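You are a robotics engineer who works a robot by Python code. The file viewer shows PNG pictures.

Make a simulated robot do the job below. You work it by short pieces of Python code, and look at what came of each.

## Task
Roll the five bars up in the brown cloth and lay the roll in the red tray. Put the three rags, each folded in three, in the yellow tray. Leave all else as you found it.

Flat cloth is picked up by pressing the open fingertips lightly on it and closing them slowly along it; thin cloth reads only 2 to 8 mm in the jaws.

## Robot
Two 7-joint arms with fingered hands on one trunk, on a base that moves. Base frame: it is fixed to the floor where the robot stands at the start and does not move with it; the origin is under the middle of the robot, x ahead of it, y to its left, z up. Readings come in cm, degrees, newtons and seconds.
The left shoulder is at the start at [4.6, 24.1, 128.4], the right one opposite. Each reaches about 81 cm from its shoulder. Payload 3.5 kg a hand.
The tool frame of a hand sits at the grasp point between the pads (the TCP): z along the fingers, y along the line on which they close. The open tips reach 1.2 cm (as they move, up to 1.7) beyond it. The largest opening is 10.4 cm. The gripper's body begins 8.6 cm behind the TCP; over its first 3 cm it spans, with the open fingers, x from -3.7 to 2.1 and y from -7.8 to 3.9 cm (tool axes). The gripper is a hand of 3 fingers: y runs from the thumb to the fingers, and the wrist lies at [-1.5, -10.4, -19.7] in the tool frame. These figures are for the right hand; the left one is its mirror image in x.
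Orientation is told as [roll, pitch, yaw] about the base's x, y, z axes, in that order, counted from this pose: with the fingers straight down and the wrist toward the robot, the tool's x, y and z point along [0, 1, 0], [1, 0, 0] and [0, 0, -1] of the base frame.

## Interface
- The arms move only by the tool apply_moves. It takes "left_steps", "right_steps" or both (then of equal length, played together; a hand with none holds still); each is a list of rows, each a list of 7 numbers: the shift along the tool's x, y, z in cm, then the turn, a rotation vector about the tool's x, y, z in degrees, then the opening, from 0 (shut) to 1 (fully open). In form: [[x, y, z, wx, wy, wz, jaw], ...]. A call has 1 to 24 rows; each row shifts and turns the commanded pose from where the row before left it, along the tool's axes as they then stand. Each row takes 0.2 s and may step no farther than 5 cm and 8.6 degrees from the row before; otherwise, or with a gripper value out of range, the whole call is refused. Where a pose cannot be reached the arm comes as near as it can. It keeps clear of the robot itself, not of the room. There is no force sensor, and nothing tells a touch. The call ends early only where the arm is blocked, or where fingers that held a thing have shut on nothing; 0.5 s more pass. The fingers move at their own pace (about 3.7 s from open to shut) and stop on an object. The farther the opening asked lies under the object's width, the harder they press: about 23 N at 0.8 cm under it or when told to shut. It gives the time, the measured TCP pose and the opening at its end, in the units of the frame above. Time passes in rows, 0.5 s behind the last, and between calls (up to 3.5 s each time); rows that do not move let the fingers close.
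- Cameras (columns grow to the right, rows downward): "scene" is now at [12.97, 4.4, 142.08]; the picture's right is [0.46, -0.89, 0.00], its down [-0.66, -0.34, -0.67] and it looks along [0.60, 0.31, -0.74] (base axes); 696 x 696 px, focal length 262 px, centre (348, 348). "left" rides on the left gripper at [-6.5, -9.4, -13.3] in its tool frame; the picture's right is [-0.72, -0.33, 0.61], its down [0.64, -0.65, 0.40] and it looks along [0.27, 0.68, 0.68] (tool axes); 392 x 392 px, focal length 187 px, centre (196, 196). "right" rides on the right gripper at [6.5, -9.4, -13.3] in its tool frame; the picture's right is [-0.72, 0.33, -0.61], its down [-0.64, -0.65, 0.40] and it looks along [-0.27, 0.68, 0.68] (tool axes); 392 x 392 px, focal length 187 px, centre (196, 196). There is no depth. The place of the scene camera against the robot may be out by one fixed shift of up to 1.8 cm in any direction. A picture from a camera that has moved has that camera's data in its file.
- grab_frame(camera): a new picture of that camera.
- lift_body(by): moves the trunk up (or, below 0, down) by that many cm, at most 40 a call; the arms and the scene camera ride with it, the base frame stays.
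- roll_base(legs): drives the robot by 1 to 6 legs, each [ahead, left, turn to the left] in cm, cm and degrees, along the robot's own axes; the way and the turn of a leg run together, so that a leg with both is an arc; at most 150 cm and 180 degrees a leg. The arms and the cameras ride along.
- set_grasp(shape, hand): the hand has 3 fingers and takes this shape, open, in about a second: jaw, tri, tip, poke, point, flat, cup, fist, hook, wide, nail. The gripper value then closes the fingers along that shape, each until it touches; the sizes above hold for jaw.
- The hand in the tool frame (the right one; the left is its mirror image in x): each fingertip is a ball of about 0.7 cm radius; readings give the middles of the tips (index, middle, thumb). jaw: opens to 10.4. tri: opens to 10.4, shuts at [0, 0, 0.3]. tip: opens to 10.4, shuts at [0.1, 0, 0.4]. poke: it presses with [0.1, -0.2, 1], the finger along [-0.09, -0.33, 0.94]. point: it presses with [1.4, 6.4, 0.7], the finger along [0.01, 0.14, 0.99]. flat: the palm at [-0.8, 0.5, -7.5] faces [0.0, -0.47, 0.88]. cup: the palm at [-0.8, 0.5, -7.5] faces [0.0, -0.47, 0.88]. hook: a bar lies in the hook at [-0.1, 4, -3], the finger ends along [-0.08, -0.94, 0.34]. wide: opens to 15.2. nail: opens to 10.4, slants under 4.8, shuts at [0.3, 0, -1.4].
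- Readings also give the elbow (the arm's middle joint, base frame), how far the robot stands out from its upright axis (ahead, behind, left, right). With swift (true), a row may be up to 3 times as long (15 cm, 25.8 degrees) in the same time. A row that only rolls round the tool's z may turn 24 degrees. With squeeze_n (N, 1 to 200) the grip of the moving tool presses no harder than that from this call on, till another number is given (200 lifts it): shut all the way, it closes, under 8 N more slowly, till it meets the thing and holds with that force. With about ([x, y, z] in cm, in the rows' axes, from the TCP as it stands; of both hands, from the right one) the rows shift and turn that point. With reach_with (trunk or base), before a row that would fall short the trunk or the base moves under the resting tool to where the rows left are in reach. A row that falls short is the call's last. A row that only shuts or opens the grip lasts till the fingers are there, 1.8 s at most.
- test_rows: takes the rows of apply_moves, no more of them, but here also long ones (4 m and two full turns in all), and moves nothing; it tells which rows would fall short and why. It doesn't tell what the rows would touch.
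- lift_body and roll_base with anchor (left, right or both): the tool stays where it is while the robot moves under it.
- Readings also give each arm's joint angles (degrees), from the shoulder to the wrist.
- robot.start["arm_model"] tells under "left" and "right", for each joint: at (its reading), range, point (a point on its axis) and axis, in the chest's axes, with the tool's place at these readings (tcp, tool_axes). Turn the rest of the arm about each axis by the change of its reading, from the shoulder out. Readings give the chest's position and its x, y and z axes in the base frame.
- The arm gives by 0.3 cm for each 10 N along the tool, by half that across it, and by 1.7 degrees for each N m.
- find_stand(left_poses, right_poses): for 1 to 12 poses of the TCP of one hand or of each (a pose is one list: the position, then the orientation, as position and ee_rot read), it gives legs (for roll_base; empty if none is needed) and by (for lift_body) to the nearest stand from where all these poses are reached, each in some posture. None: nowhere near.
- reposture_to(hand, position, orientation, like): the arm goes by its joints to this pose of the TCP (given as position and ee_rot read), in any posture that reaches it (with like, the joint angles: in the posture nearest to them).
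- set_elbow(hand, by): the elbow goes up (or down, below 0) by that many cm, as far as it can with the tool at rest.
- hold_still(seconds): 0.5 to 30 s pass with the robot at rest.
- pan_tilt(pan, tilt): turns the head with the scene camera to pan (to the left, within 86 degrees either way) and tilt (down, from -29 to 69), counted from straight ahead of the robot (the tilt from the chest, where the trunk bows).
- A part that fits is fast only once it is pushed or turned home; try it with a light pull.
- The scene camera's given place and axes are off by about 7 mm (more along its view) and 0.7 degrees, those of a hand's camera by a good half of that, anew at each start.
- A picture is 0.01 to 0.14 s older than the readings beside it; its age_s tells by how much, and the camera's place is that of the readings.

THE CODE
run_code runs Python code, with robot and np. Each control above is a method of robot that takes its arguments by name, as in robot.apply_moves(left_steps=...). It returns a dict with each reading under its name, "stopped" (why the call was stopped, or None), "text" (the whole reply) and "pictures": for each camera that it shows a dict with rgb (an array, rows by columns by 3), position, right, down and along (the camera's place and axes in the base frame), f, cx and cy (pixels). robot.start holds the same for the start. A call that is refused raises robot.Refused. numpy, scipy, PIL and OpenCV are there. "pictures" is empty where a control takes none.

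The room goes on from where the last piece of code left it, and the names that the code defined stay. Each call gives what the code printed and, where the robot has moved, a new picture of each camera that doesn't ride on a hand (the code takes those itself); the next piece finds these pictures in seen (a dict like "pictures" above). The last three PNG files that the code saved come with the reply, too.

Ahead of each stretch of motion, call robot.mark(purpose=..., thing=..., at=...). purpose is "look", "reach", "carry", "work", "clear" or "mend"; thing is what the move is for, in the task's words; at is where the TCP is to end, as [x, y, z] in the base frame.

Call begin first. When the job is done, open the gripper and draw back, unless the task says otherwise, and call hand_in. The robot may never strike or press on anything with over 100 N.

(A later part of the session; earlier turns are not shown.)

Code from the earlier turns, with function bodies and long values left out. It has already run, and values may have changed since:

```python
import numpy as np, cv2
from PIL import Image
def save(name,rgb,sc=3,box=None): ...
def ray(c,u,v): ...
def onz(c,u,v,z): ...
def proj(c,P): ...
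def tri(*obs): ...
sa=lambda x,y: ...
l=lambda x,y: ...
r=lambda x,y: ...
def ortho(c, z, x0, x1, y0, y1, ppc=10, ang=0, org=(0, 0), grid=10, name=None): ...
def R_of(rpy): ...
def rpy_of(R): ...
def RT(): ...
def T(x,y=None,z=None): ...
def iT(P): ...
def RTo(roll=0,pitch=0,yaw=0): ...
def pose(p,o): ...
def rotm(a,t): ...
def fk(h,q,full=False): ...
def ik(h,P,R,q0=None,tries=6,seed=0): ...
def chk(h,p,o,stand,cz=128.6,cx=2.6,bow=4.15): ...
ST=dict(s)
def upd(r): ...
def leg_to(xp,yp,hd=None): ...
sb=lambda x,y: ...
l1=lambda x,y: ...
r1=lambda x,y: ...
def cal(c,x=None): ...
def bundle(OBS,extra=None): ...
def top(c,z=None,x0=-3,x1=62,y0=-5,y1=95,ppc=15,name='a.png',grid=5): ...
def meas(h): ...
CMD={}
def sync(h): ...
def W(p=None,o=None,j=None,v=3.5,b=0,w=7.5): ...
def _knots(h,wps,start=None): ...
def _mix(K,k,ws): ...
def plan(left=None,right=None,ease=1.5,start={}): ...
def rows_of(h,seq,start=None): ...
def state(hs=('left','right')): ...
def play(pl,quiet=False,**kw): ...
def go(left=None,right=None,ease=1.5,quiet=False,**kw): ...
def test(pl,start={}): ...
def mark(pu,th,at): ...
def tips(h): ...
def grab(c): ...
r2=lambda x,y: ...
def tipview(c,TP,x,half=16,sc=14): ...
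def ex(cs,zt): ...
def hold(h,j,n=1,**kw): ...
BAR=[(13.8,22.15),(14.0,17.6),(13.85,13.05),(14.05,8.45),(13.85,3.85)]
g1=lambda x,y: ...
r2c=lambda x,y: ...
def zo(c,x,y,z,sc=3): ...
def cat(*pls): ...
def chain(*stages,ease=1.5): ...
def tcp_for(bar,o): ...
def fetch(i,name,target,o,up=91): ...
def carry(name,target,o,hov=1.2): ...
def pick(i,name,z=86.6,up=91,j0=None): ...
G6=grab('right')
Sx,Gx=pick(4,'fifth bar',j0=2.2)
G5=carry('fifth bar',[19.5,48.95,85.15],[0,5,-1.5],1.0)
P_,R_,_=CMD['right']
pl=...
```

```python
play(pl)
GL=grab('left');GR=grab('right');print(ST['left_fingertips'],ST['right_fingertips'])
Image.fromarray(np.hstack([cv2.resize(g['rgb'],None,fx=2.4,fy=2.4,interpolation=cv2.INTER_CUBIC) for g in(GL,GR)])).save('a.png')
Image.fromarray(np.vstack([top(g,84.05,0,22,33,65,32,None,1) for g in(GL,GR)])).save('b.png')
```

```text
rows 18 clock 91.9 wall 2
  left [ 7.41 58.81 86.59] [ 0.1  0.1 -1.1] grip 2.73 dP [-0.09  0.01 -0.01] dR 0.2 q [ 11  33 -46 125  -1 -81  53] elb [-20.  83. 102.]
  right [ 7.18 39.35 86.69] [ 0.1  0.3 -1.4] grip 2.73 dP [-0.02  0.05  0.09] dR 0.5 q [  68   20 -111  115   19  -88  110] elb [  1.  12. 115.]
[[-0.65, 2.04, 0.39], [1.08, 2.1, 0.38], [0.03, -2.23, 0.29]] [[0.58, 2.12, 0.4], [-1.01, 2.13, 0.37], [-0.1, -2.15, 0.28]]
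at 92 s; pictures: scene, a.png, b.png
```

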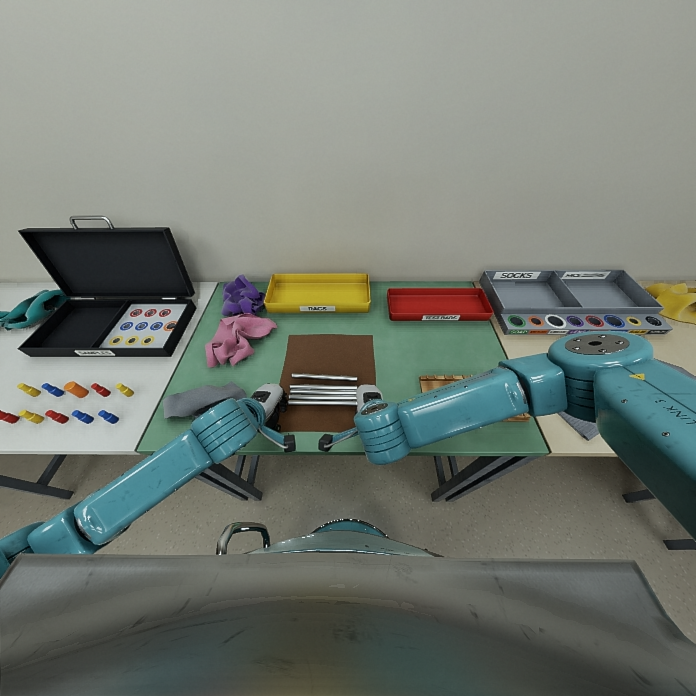

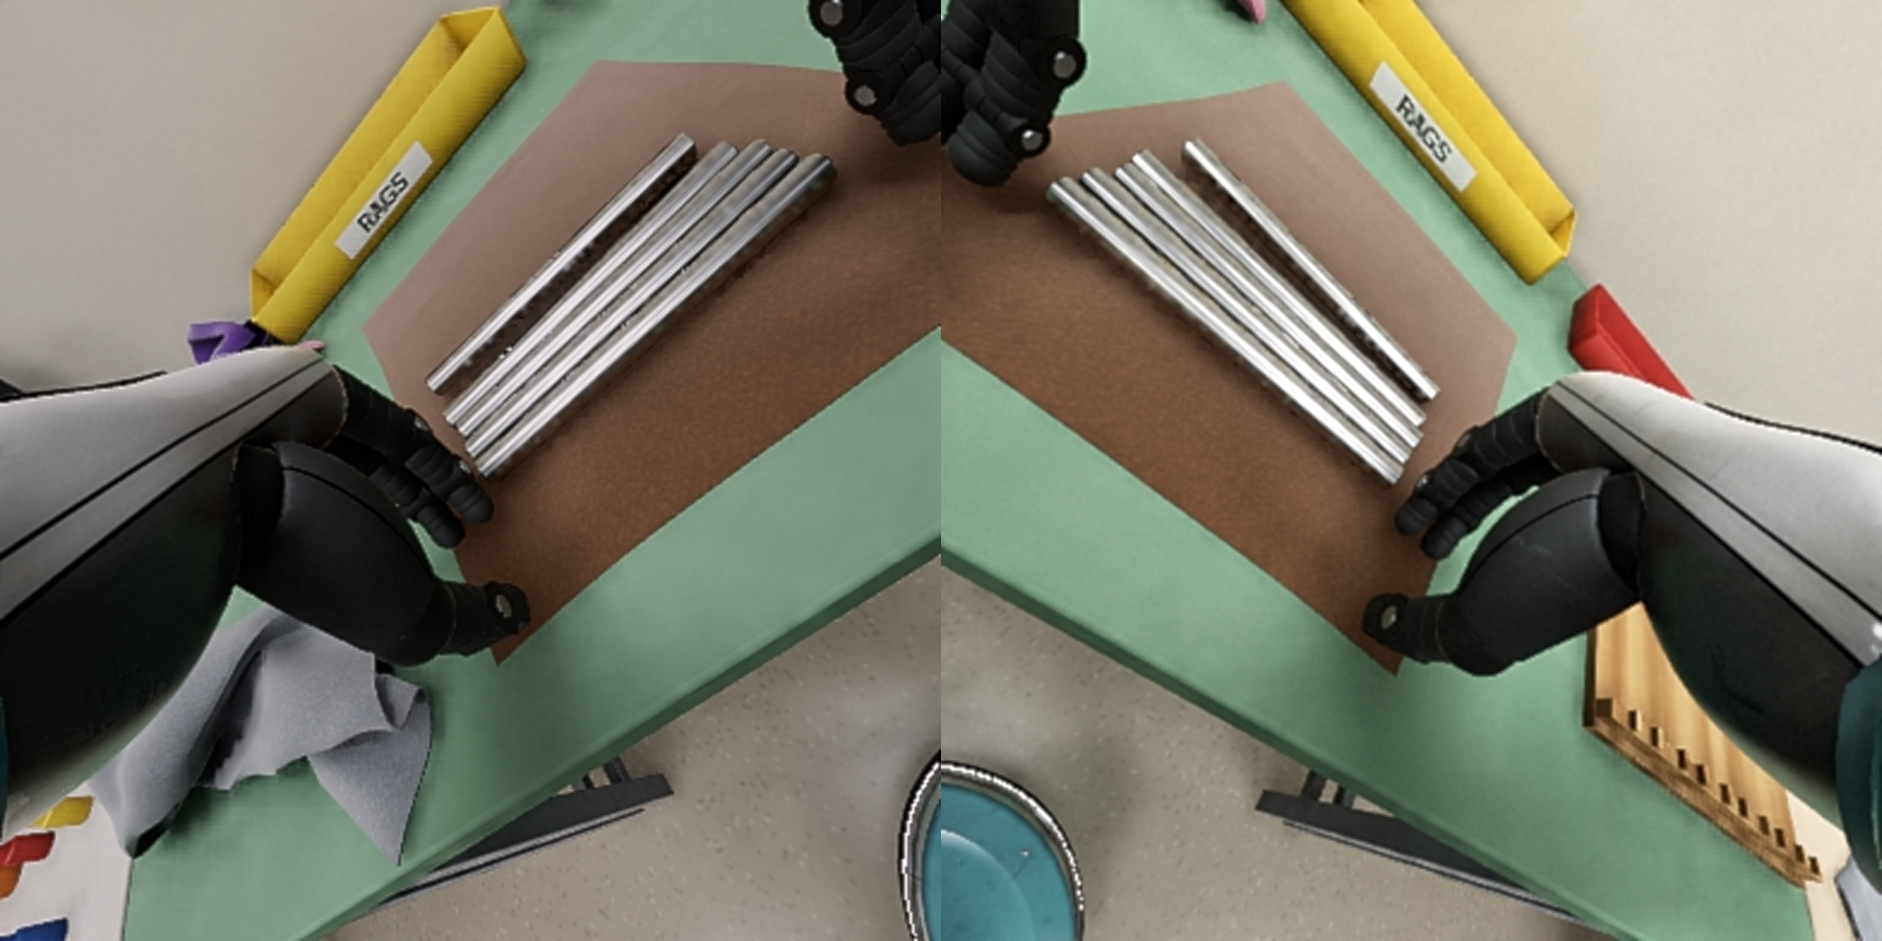

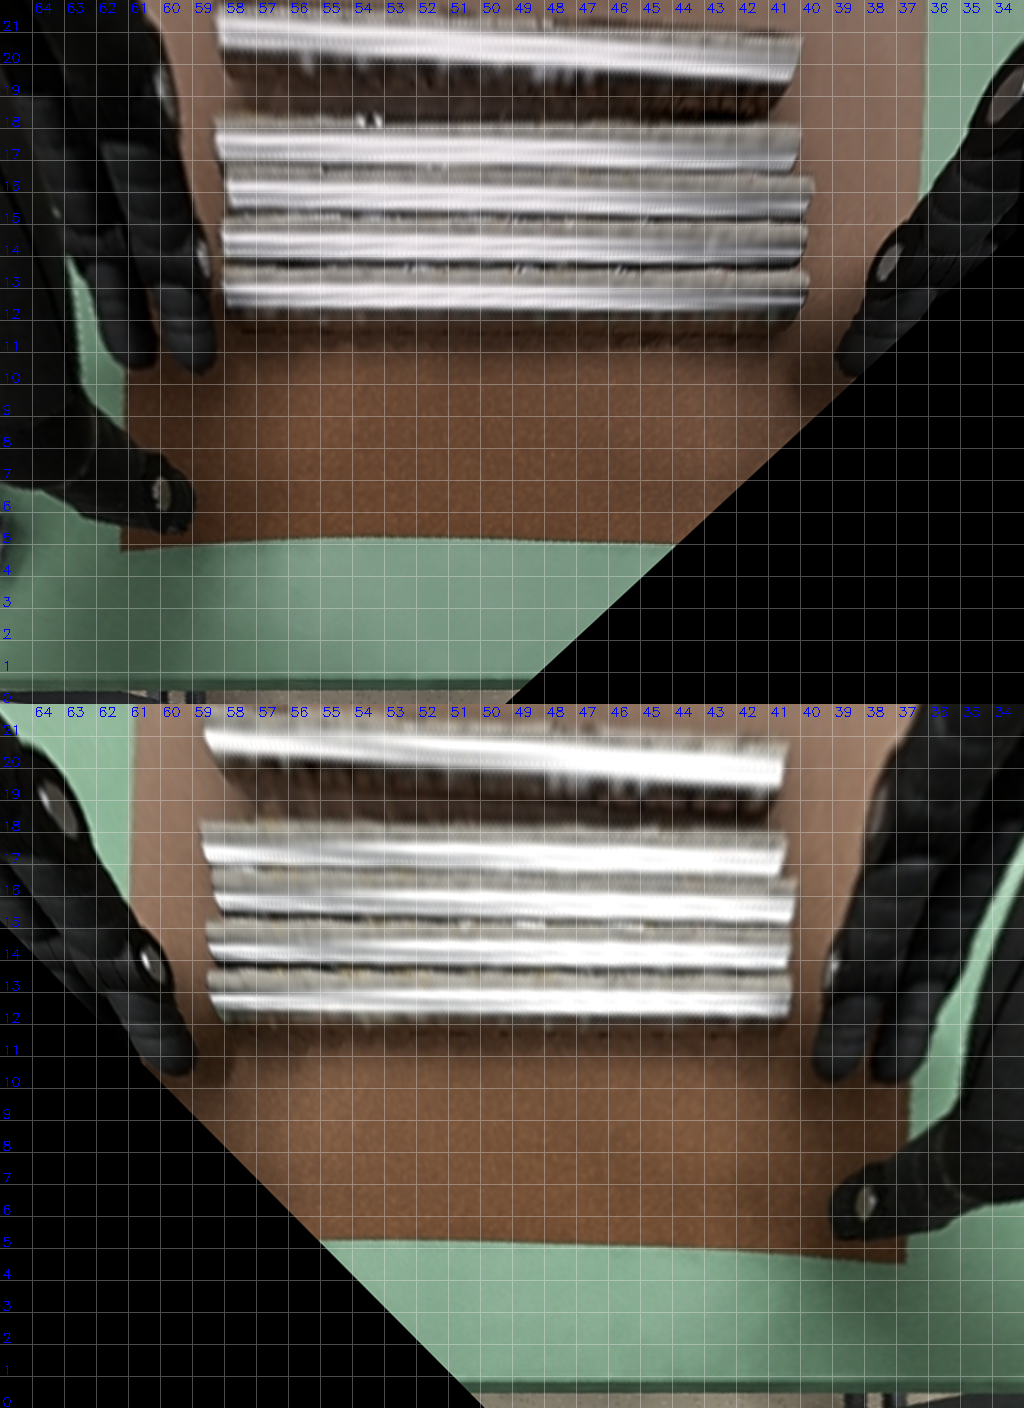

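```python
go(left=[W([7.75,58.9,85.05],[0,-1,-1],v=.7)],right=[W([7.4,39.3,85.0],[0,-1,-1],v=.7)])
print(tips('left').round(2),tips('right').round(2))
```

```text
rows 4 clock 93.1 wall 1
  left [ 7.72 58.9  85.29] [ 0.1 -0.9 -1.1] grip 2.77 dP [-0.03 -0.    0.24] dR 0.2 q [ 11  34 -47 122  -3 -77  55] elb [-20.  83. 103.]
  right [ 7.32 39.36 85.27] [ 0.2 -0.7 -0.9] grip 2.81 dP [-0.08  0.06  0.27] dR 0.4 q [  68   20 -113  113   16  -86  112] elb [  1.  12. 114.]
[[ 9.76 58.21 84.93]
 [ 9.85 59.94 84.94]
 [ 5.5  58.97 84.97]] [[ 9.45 39.91 84.9 ]
 [ 9.44 38.32 84.92]
 [ 5.17 39.3  84.96]]
at 93 s; pictures: scene
```

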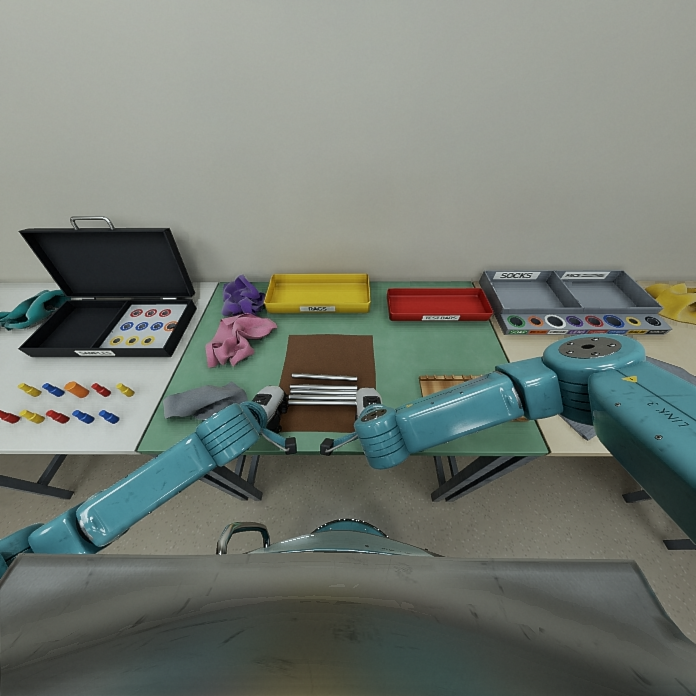

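```python
def both(fn='a.png',sc=2.4,box=None):
    global GL,GR
    GL=grab('left');GR=grab('right')
    ims=[g['rgb'] for g in(GL,GR)]
    if box: ims=[ims[0][box[1]:box[3],392-box[2]:392-box[0]],ims[1][box[1]:box[3],box[0]:box[2]]]
    Image.fromarray(np.hstack([cv2.resize(i,None,fx=sc,fy=sc,interpolation=cv2.INTER_CUBIC) for i in ims])).save(fn)
def J(w,jv): w['jv']=jv;return w
mark('work','brown cloth, near edge',[8.6,39.3,85.1])
play(chain(dict(left=[J(W([8.95,58.9,85.12],j=0),.35)],right=[J(W([8.6,39.3,85.1],j=0),.35)],ease=.5),dict(n=3,left=0,right=0)),squeeze_n=200)
both();print(ST['left_fingertips'],ST['right_fingertips'])
```

```text
rows 12 clock 96.0 wall 5
  left [ 8.88 58.9  85.26] [ 0.1 -0.9 -1.2] grip 0.0 dP [-0.07 -0.    0.14] dR 0.2 q [ 12  33 -46 121  -2 -77  54] elb [-19.  82. 103.]
  right [ 8.45 39.35 85.26] [ 0.1 -0.8 -0.9] grip 0.0 dP [-0.15  0.05  0.16] dR 0.2 q [  68   20 -112  111   17  -84  111] elb [  1.  12. 115.]
[[-0.72, 0.21, 0.4], [0.99, 0.1, 0.4], [0.08, -0.08, 0.24]] [[0.76, 0.34, 0.4], [-1.09, -0.03, 0.36], [0.01, -0.25, 0.23]]
at 96 s; pictures: scene, a.png
```

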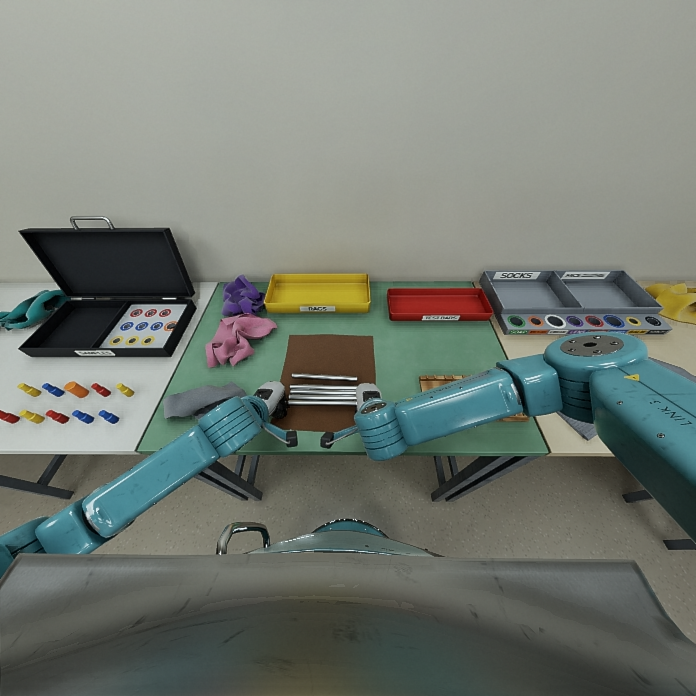

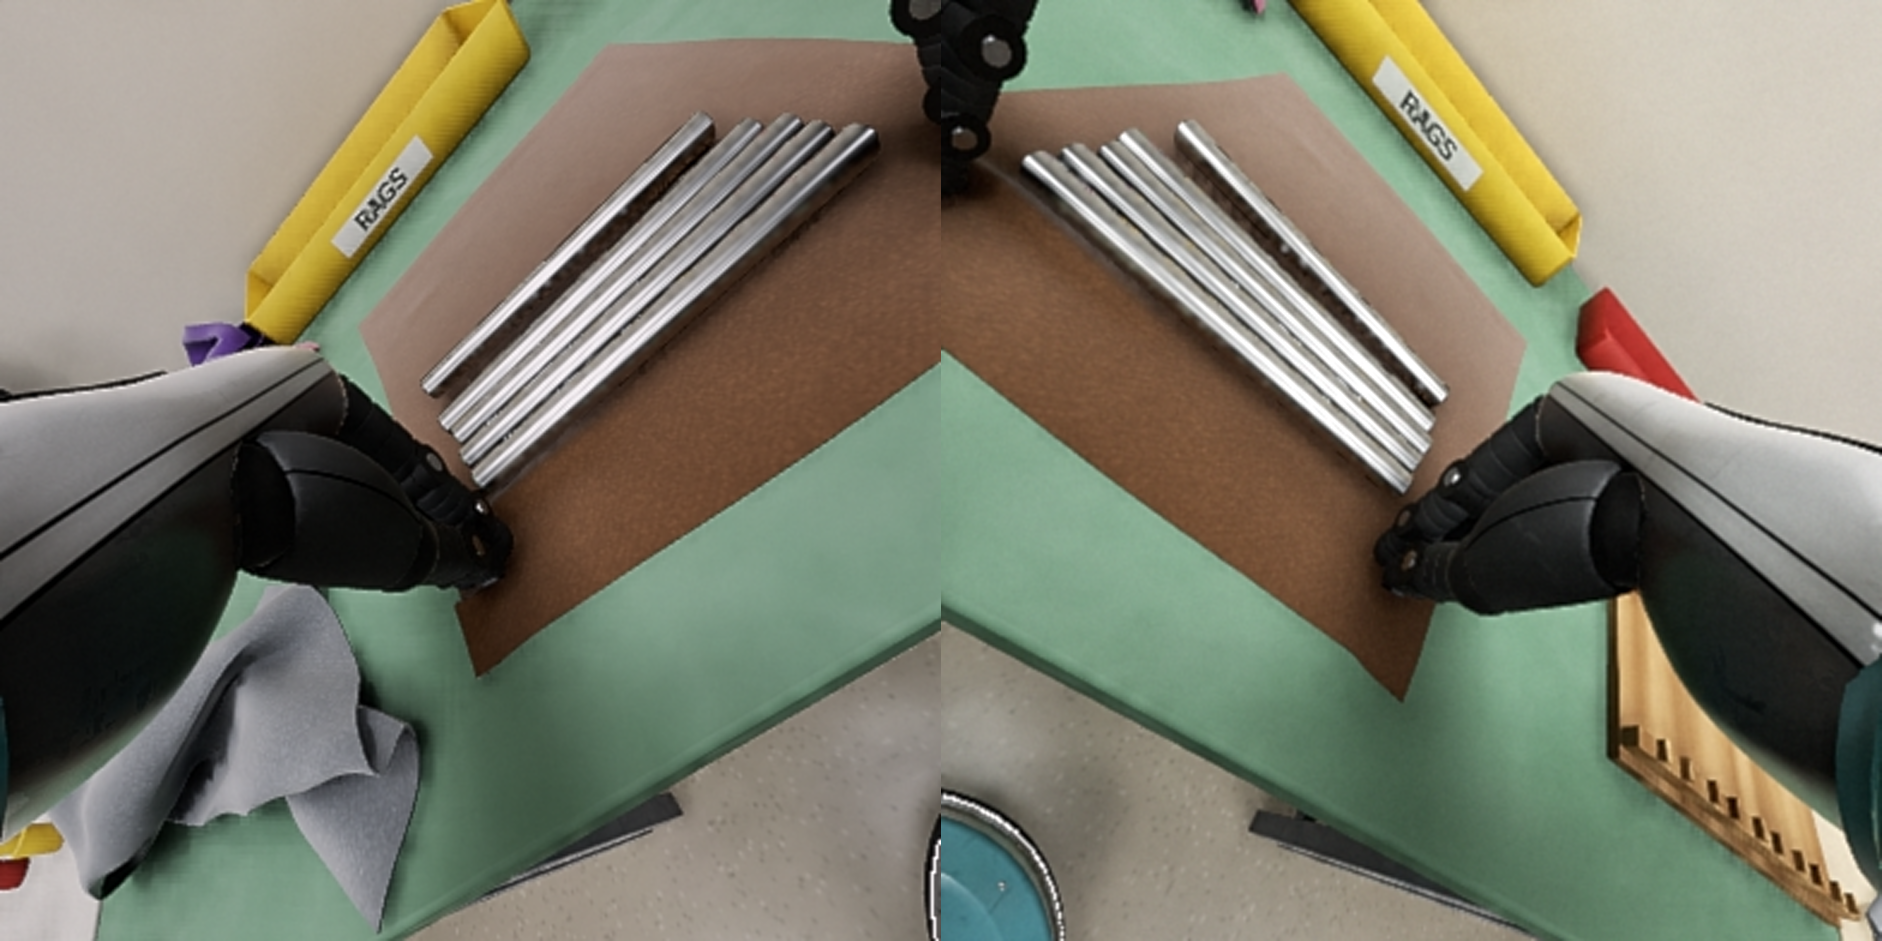

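```python
Image.fromarray(np.vstack([top(g,84.05,0,22,33,65,32,None,1) for g in(GL,GR)])).save('b.png')
def gam(a,g=.6): return (255*(a/255.)**g).astype(np.uint8)
Image.fromarray(np.hstack([gam(cv2.resize(i,None,fx=7,fy=7,interpolation=cv2.INTER_CUBIC)) for i in(GL['rgb'][180:300,140:260],GR['rgb'][180:300,132:252])])).save('a.png')
Image.fromarray(np.hstack([gam(cv2.resize(i,None,fx=8,fy=8,interpolation=cv2.INTER_CUBIC)) for i in(GL['rgb'][0:110,292:392],GR['rgb'][0:110,0:100])])).save('c.png')
```

```text
at 96 s; pictures: b.png, a.png, c.png
```

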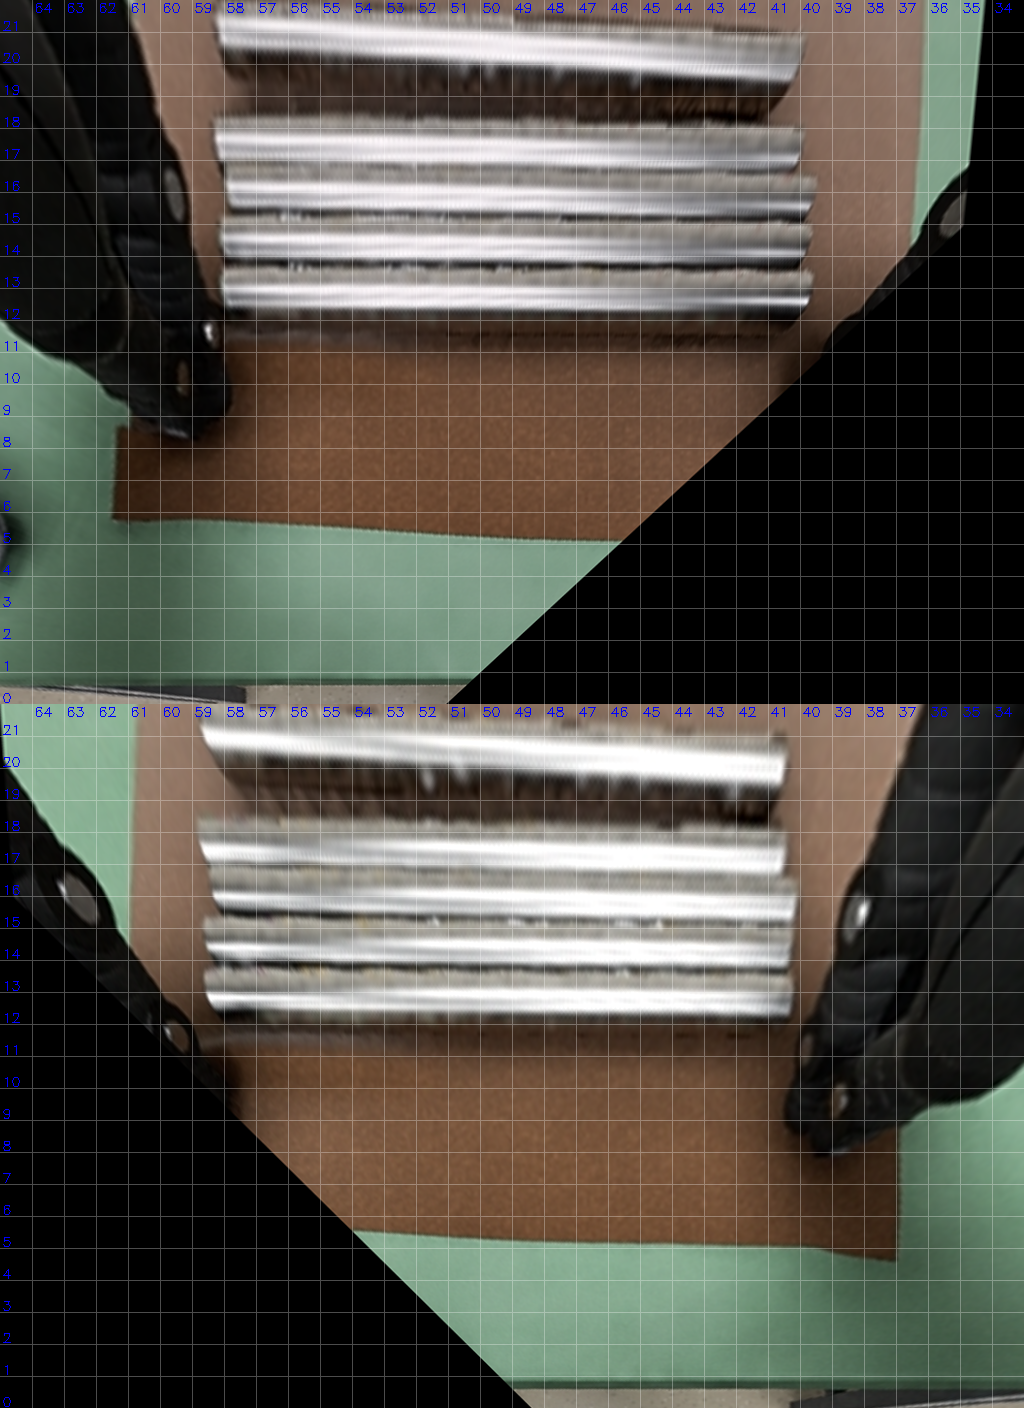

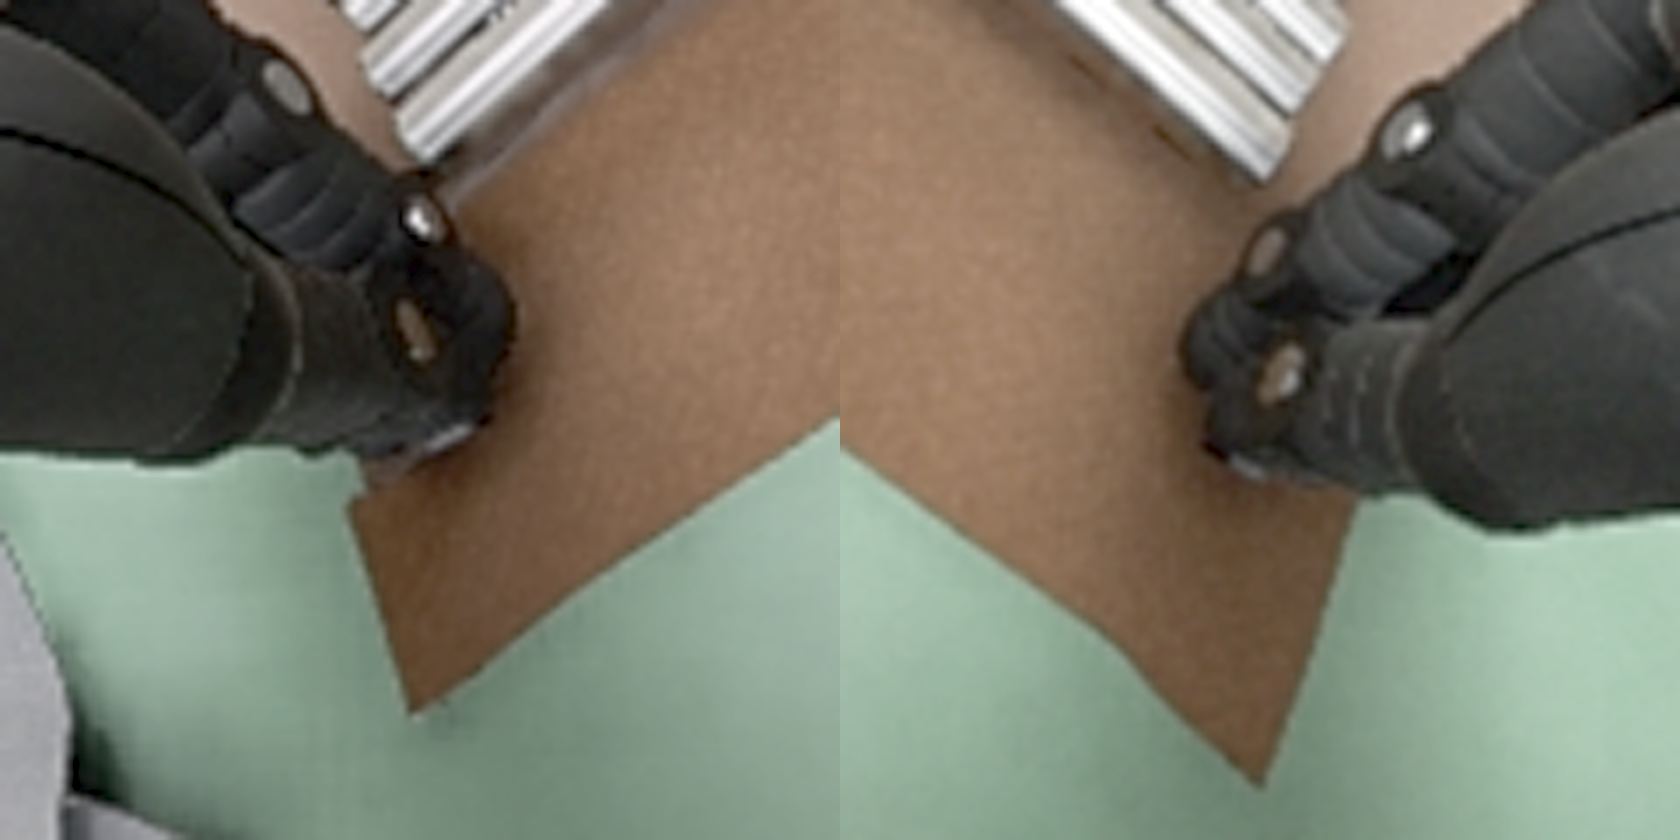

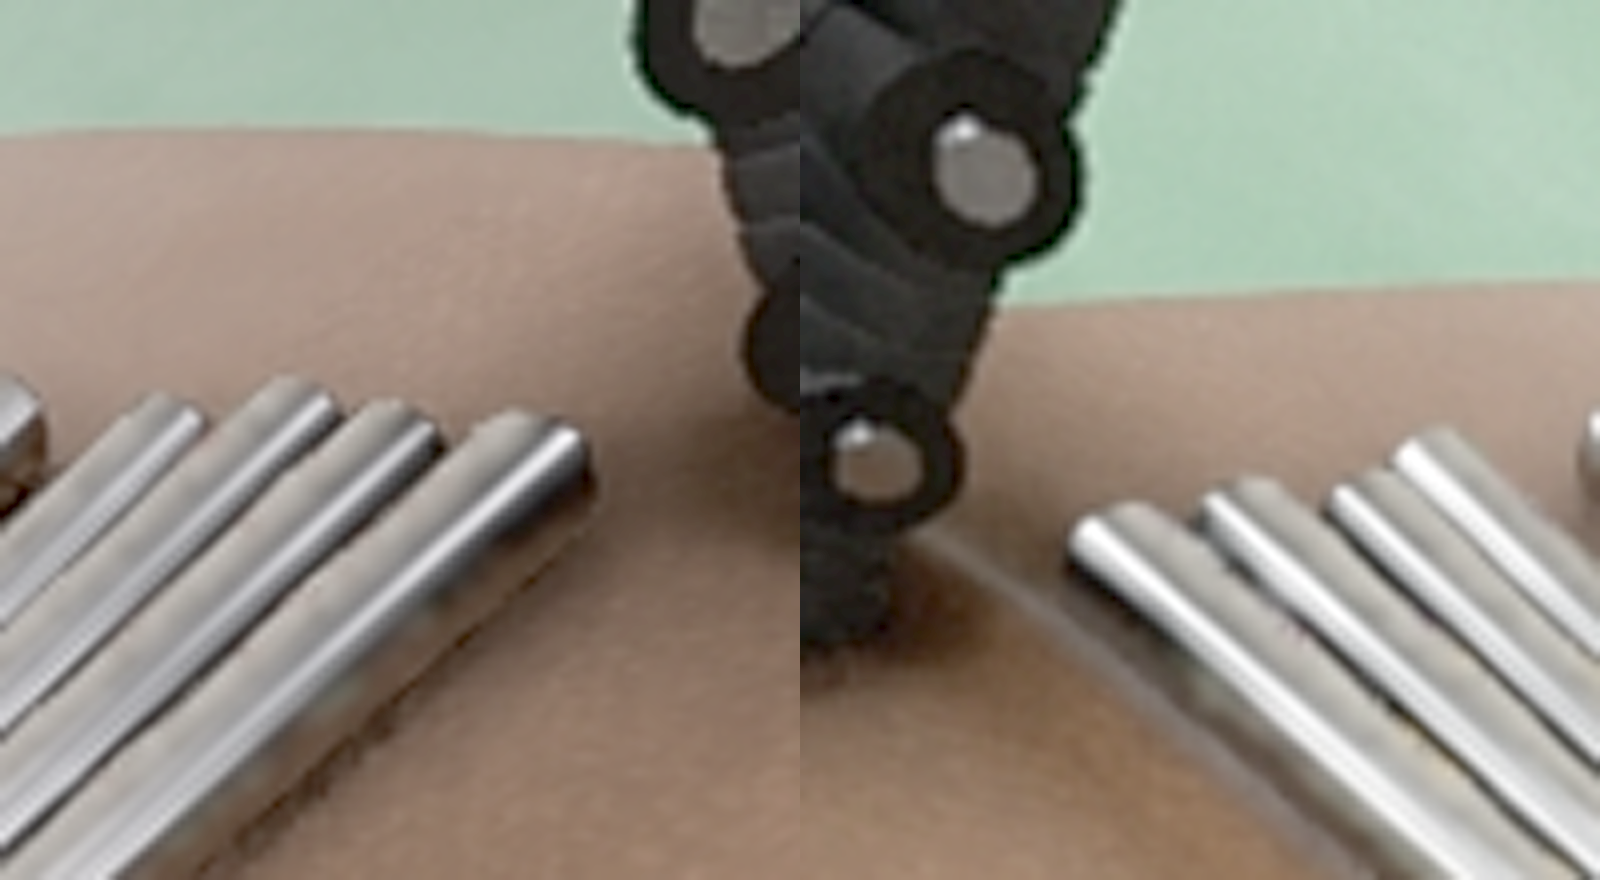

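```python
mark('mend','brown cloth, near edge',[8.0,39.0,85.2])
go(left=[W([8.95,58.9,86.4],v=1,b=.5),W([8.3,59.1,86.4],[0,-3.5,-1],4.0)],right=[W([8.6,39.3,86.2],v=1,b=.5),W([7.9,39.1,86.2],[0,-3.5,-1],4.0)])
both();print(tips('left').round(2),tips('right').round(2))
Image.fromarray(np.vstack([top(g,84.05,0,22,33,65,32,None,1) for g in(GL,GR)])).save('b.png')
```

```text
rows 10 clock 98.6 wall 2
  left [ 8.28 59.07 86.42] [ 0.1 -3.5 -1.1] grip 3.67 dP [-0.02 -0.03  0.02] dR 0.1 q [ 10  34 -46 124  -5 -77  55] elb [-20.  83. 103.]
  right [ 7.79 39.13 86.34] [ 0.2 -3.5 -1.4] grip 3.98 dP [-0.11  0.03  0.14] dR 0.4 q [  68   20 -113  115   14  -88  112] elb [  1.  12. 114.]
[[11.01 58.48 86.17]
 [11.02 60.07 86.22]
 [ 5.55 59.14 86.01]] [[10.54 39.61 86.11]
 [10.53 37.95 86.05]
 [ 5.08 39.16 85.85]]
at 99 s; pictures: scene, a.png, b.png
```

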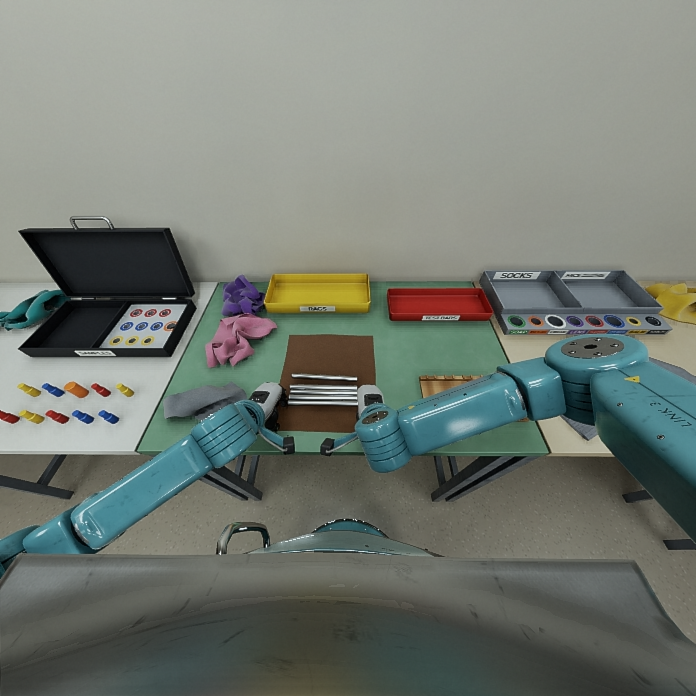

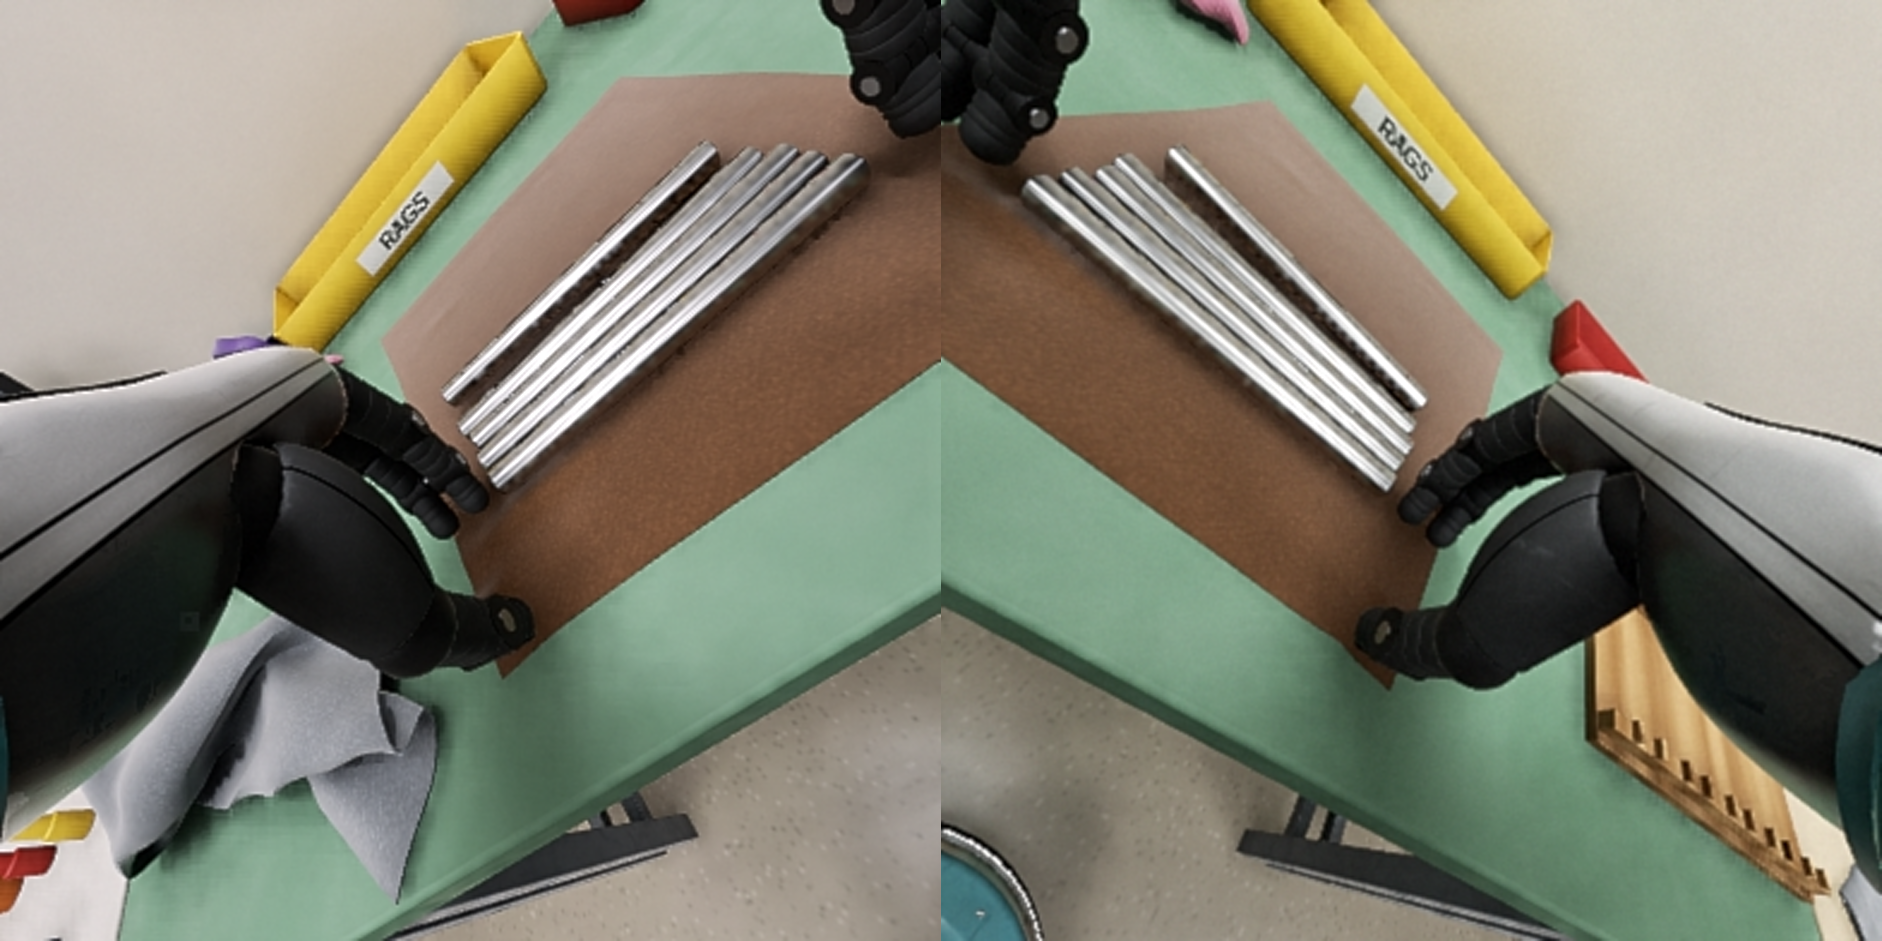

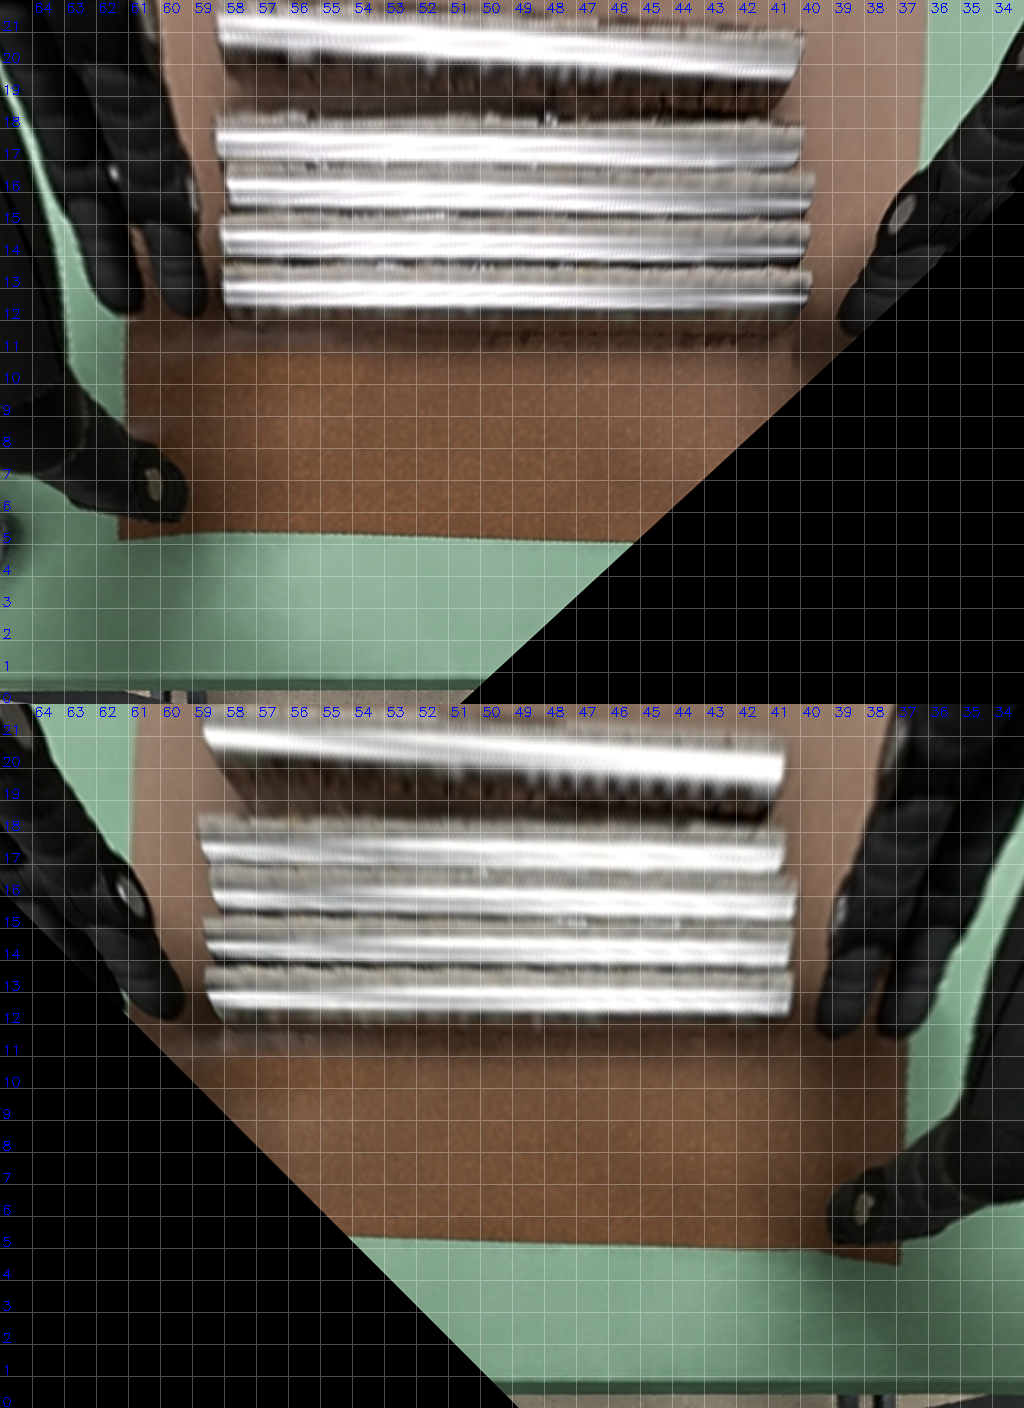

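```python
go(left=[W([8.65,59.2,85.2],None,4.0,v=.6)],right=[W([8.25,39.1,85.15],v=.6)]);print(tips('left').round(2),tips('right').round(2))
go(left=[J(W([9.6,59.2,85.15],j=2.0),.3)],right=[J(W([9.2,39.1,85.1],j=2.0),.3)],ease=.5);print(tips('left').round(2),tips('right').round(2))
both()
Image.fromarray(np.hstack([gam(cv2.resize(i,None,fx=7,fy=7,interpolation=cv2.INTER_CUBIC)) for i in(GL['rgb'][180:300,140:260],GR['rgb'][180:300,132:252])])).save('b.png')
```

```text
rows 4 clock 99.9 wall 1
  left [ 8.59 59.16 85.43] [ 0.1 -3.5 -1.2] grip 3.94 dP [-0.06 -0.04  0.23] dR 0.2 q [ 10  34 -46 122  -5 -75  55] elb [-20.  83. 103.]
  right [ 8.13 39.11 85.38] [ 0.2 -3.4 -1.4] grip 4.06 dP [-0.12  0.01  0.23] dR 0.4 q [  68   20 -114  113   14  -86  113] elb [  1.  12. 114.]
[[11.32 58.56 85.18]
 [11.33 60.15 85.23]
 [ 5.87 59.31 84.99]] [[10.88 39.59 85.14]
 [10.87 37.93 85.09]
 [ 5.31 39.09 84.92]]
rows 8 clock 101.9 wall 3
  left [ 9.56 59.17 85.24] [ 0.1 -3.5 -1.1] grip 1.48 dP [-0.04 -0.03  0.09] dR 0.1 q [ 11  33 -46 120  -5 -74  55] elb [-20.  83. 103.]
  right [ 9.12 39.03 85.28] [ 0.2 -3.5 -1.4] grip 1.91 dP [-0.08 -0.07  0.18] dR 0.4 q [  68   20 -113  111   14  -85  112] elb [  1.  12. 115.]
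[[10.73 58.51 84.99]
 [11.01 60.28 85.04]
 [ 8.64 59.09 85.03]] [[10.76 39.6  85.08]
 [10.89 37.86 85.14]
 [ 7.82 39.05 84.96]]
at 102 s; pictures: scene, a.png, b.png
```

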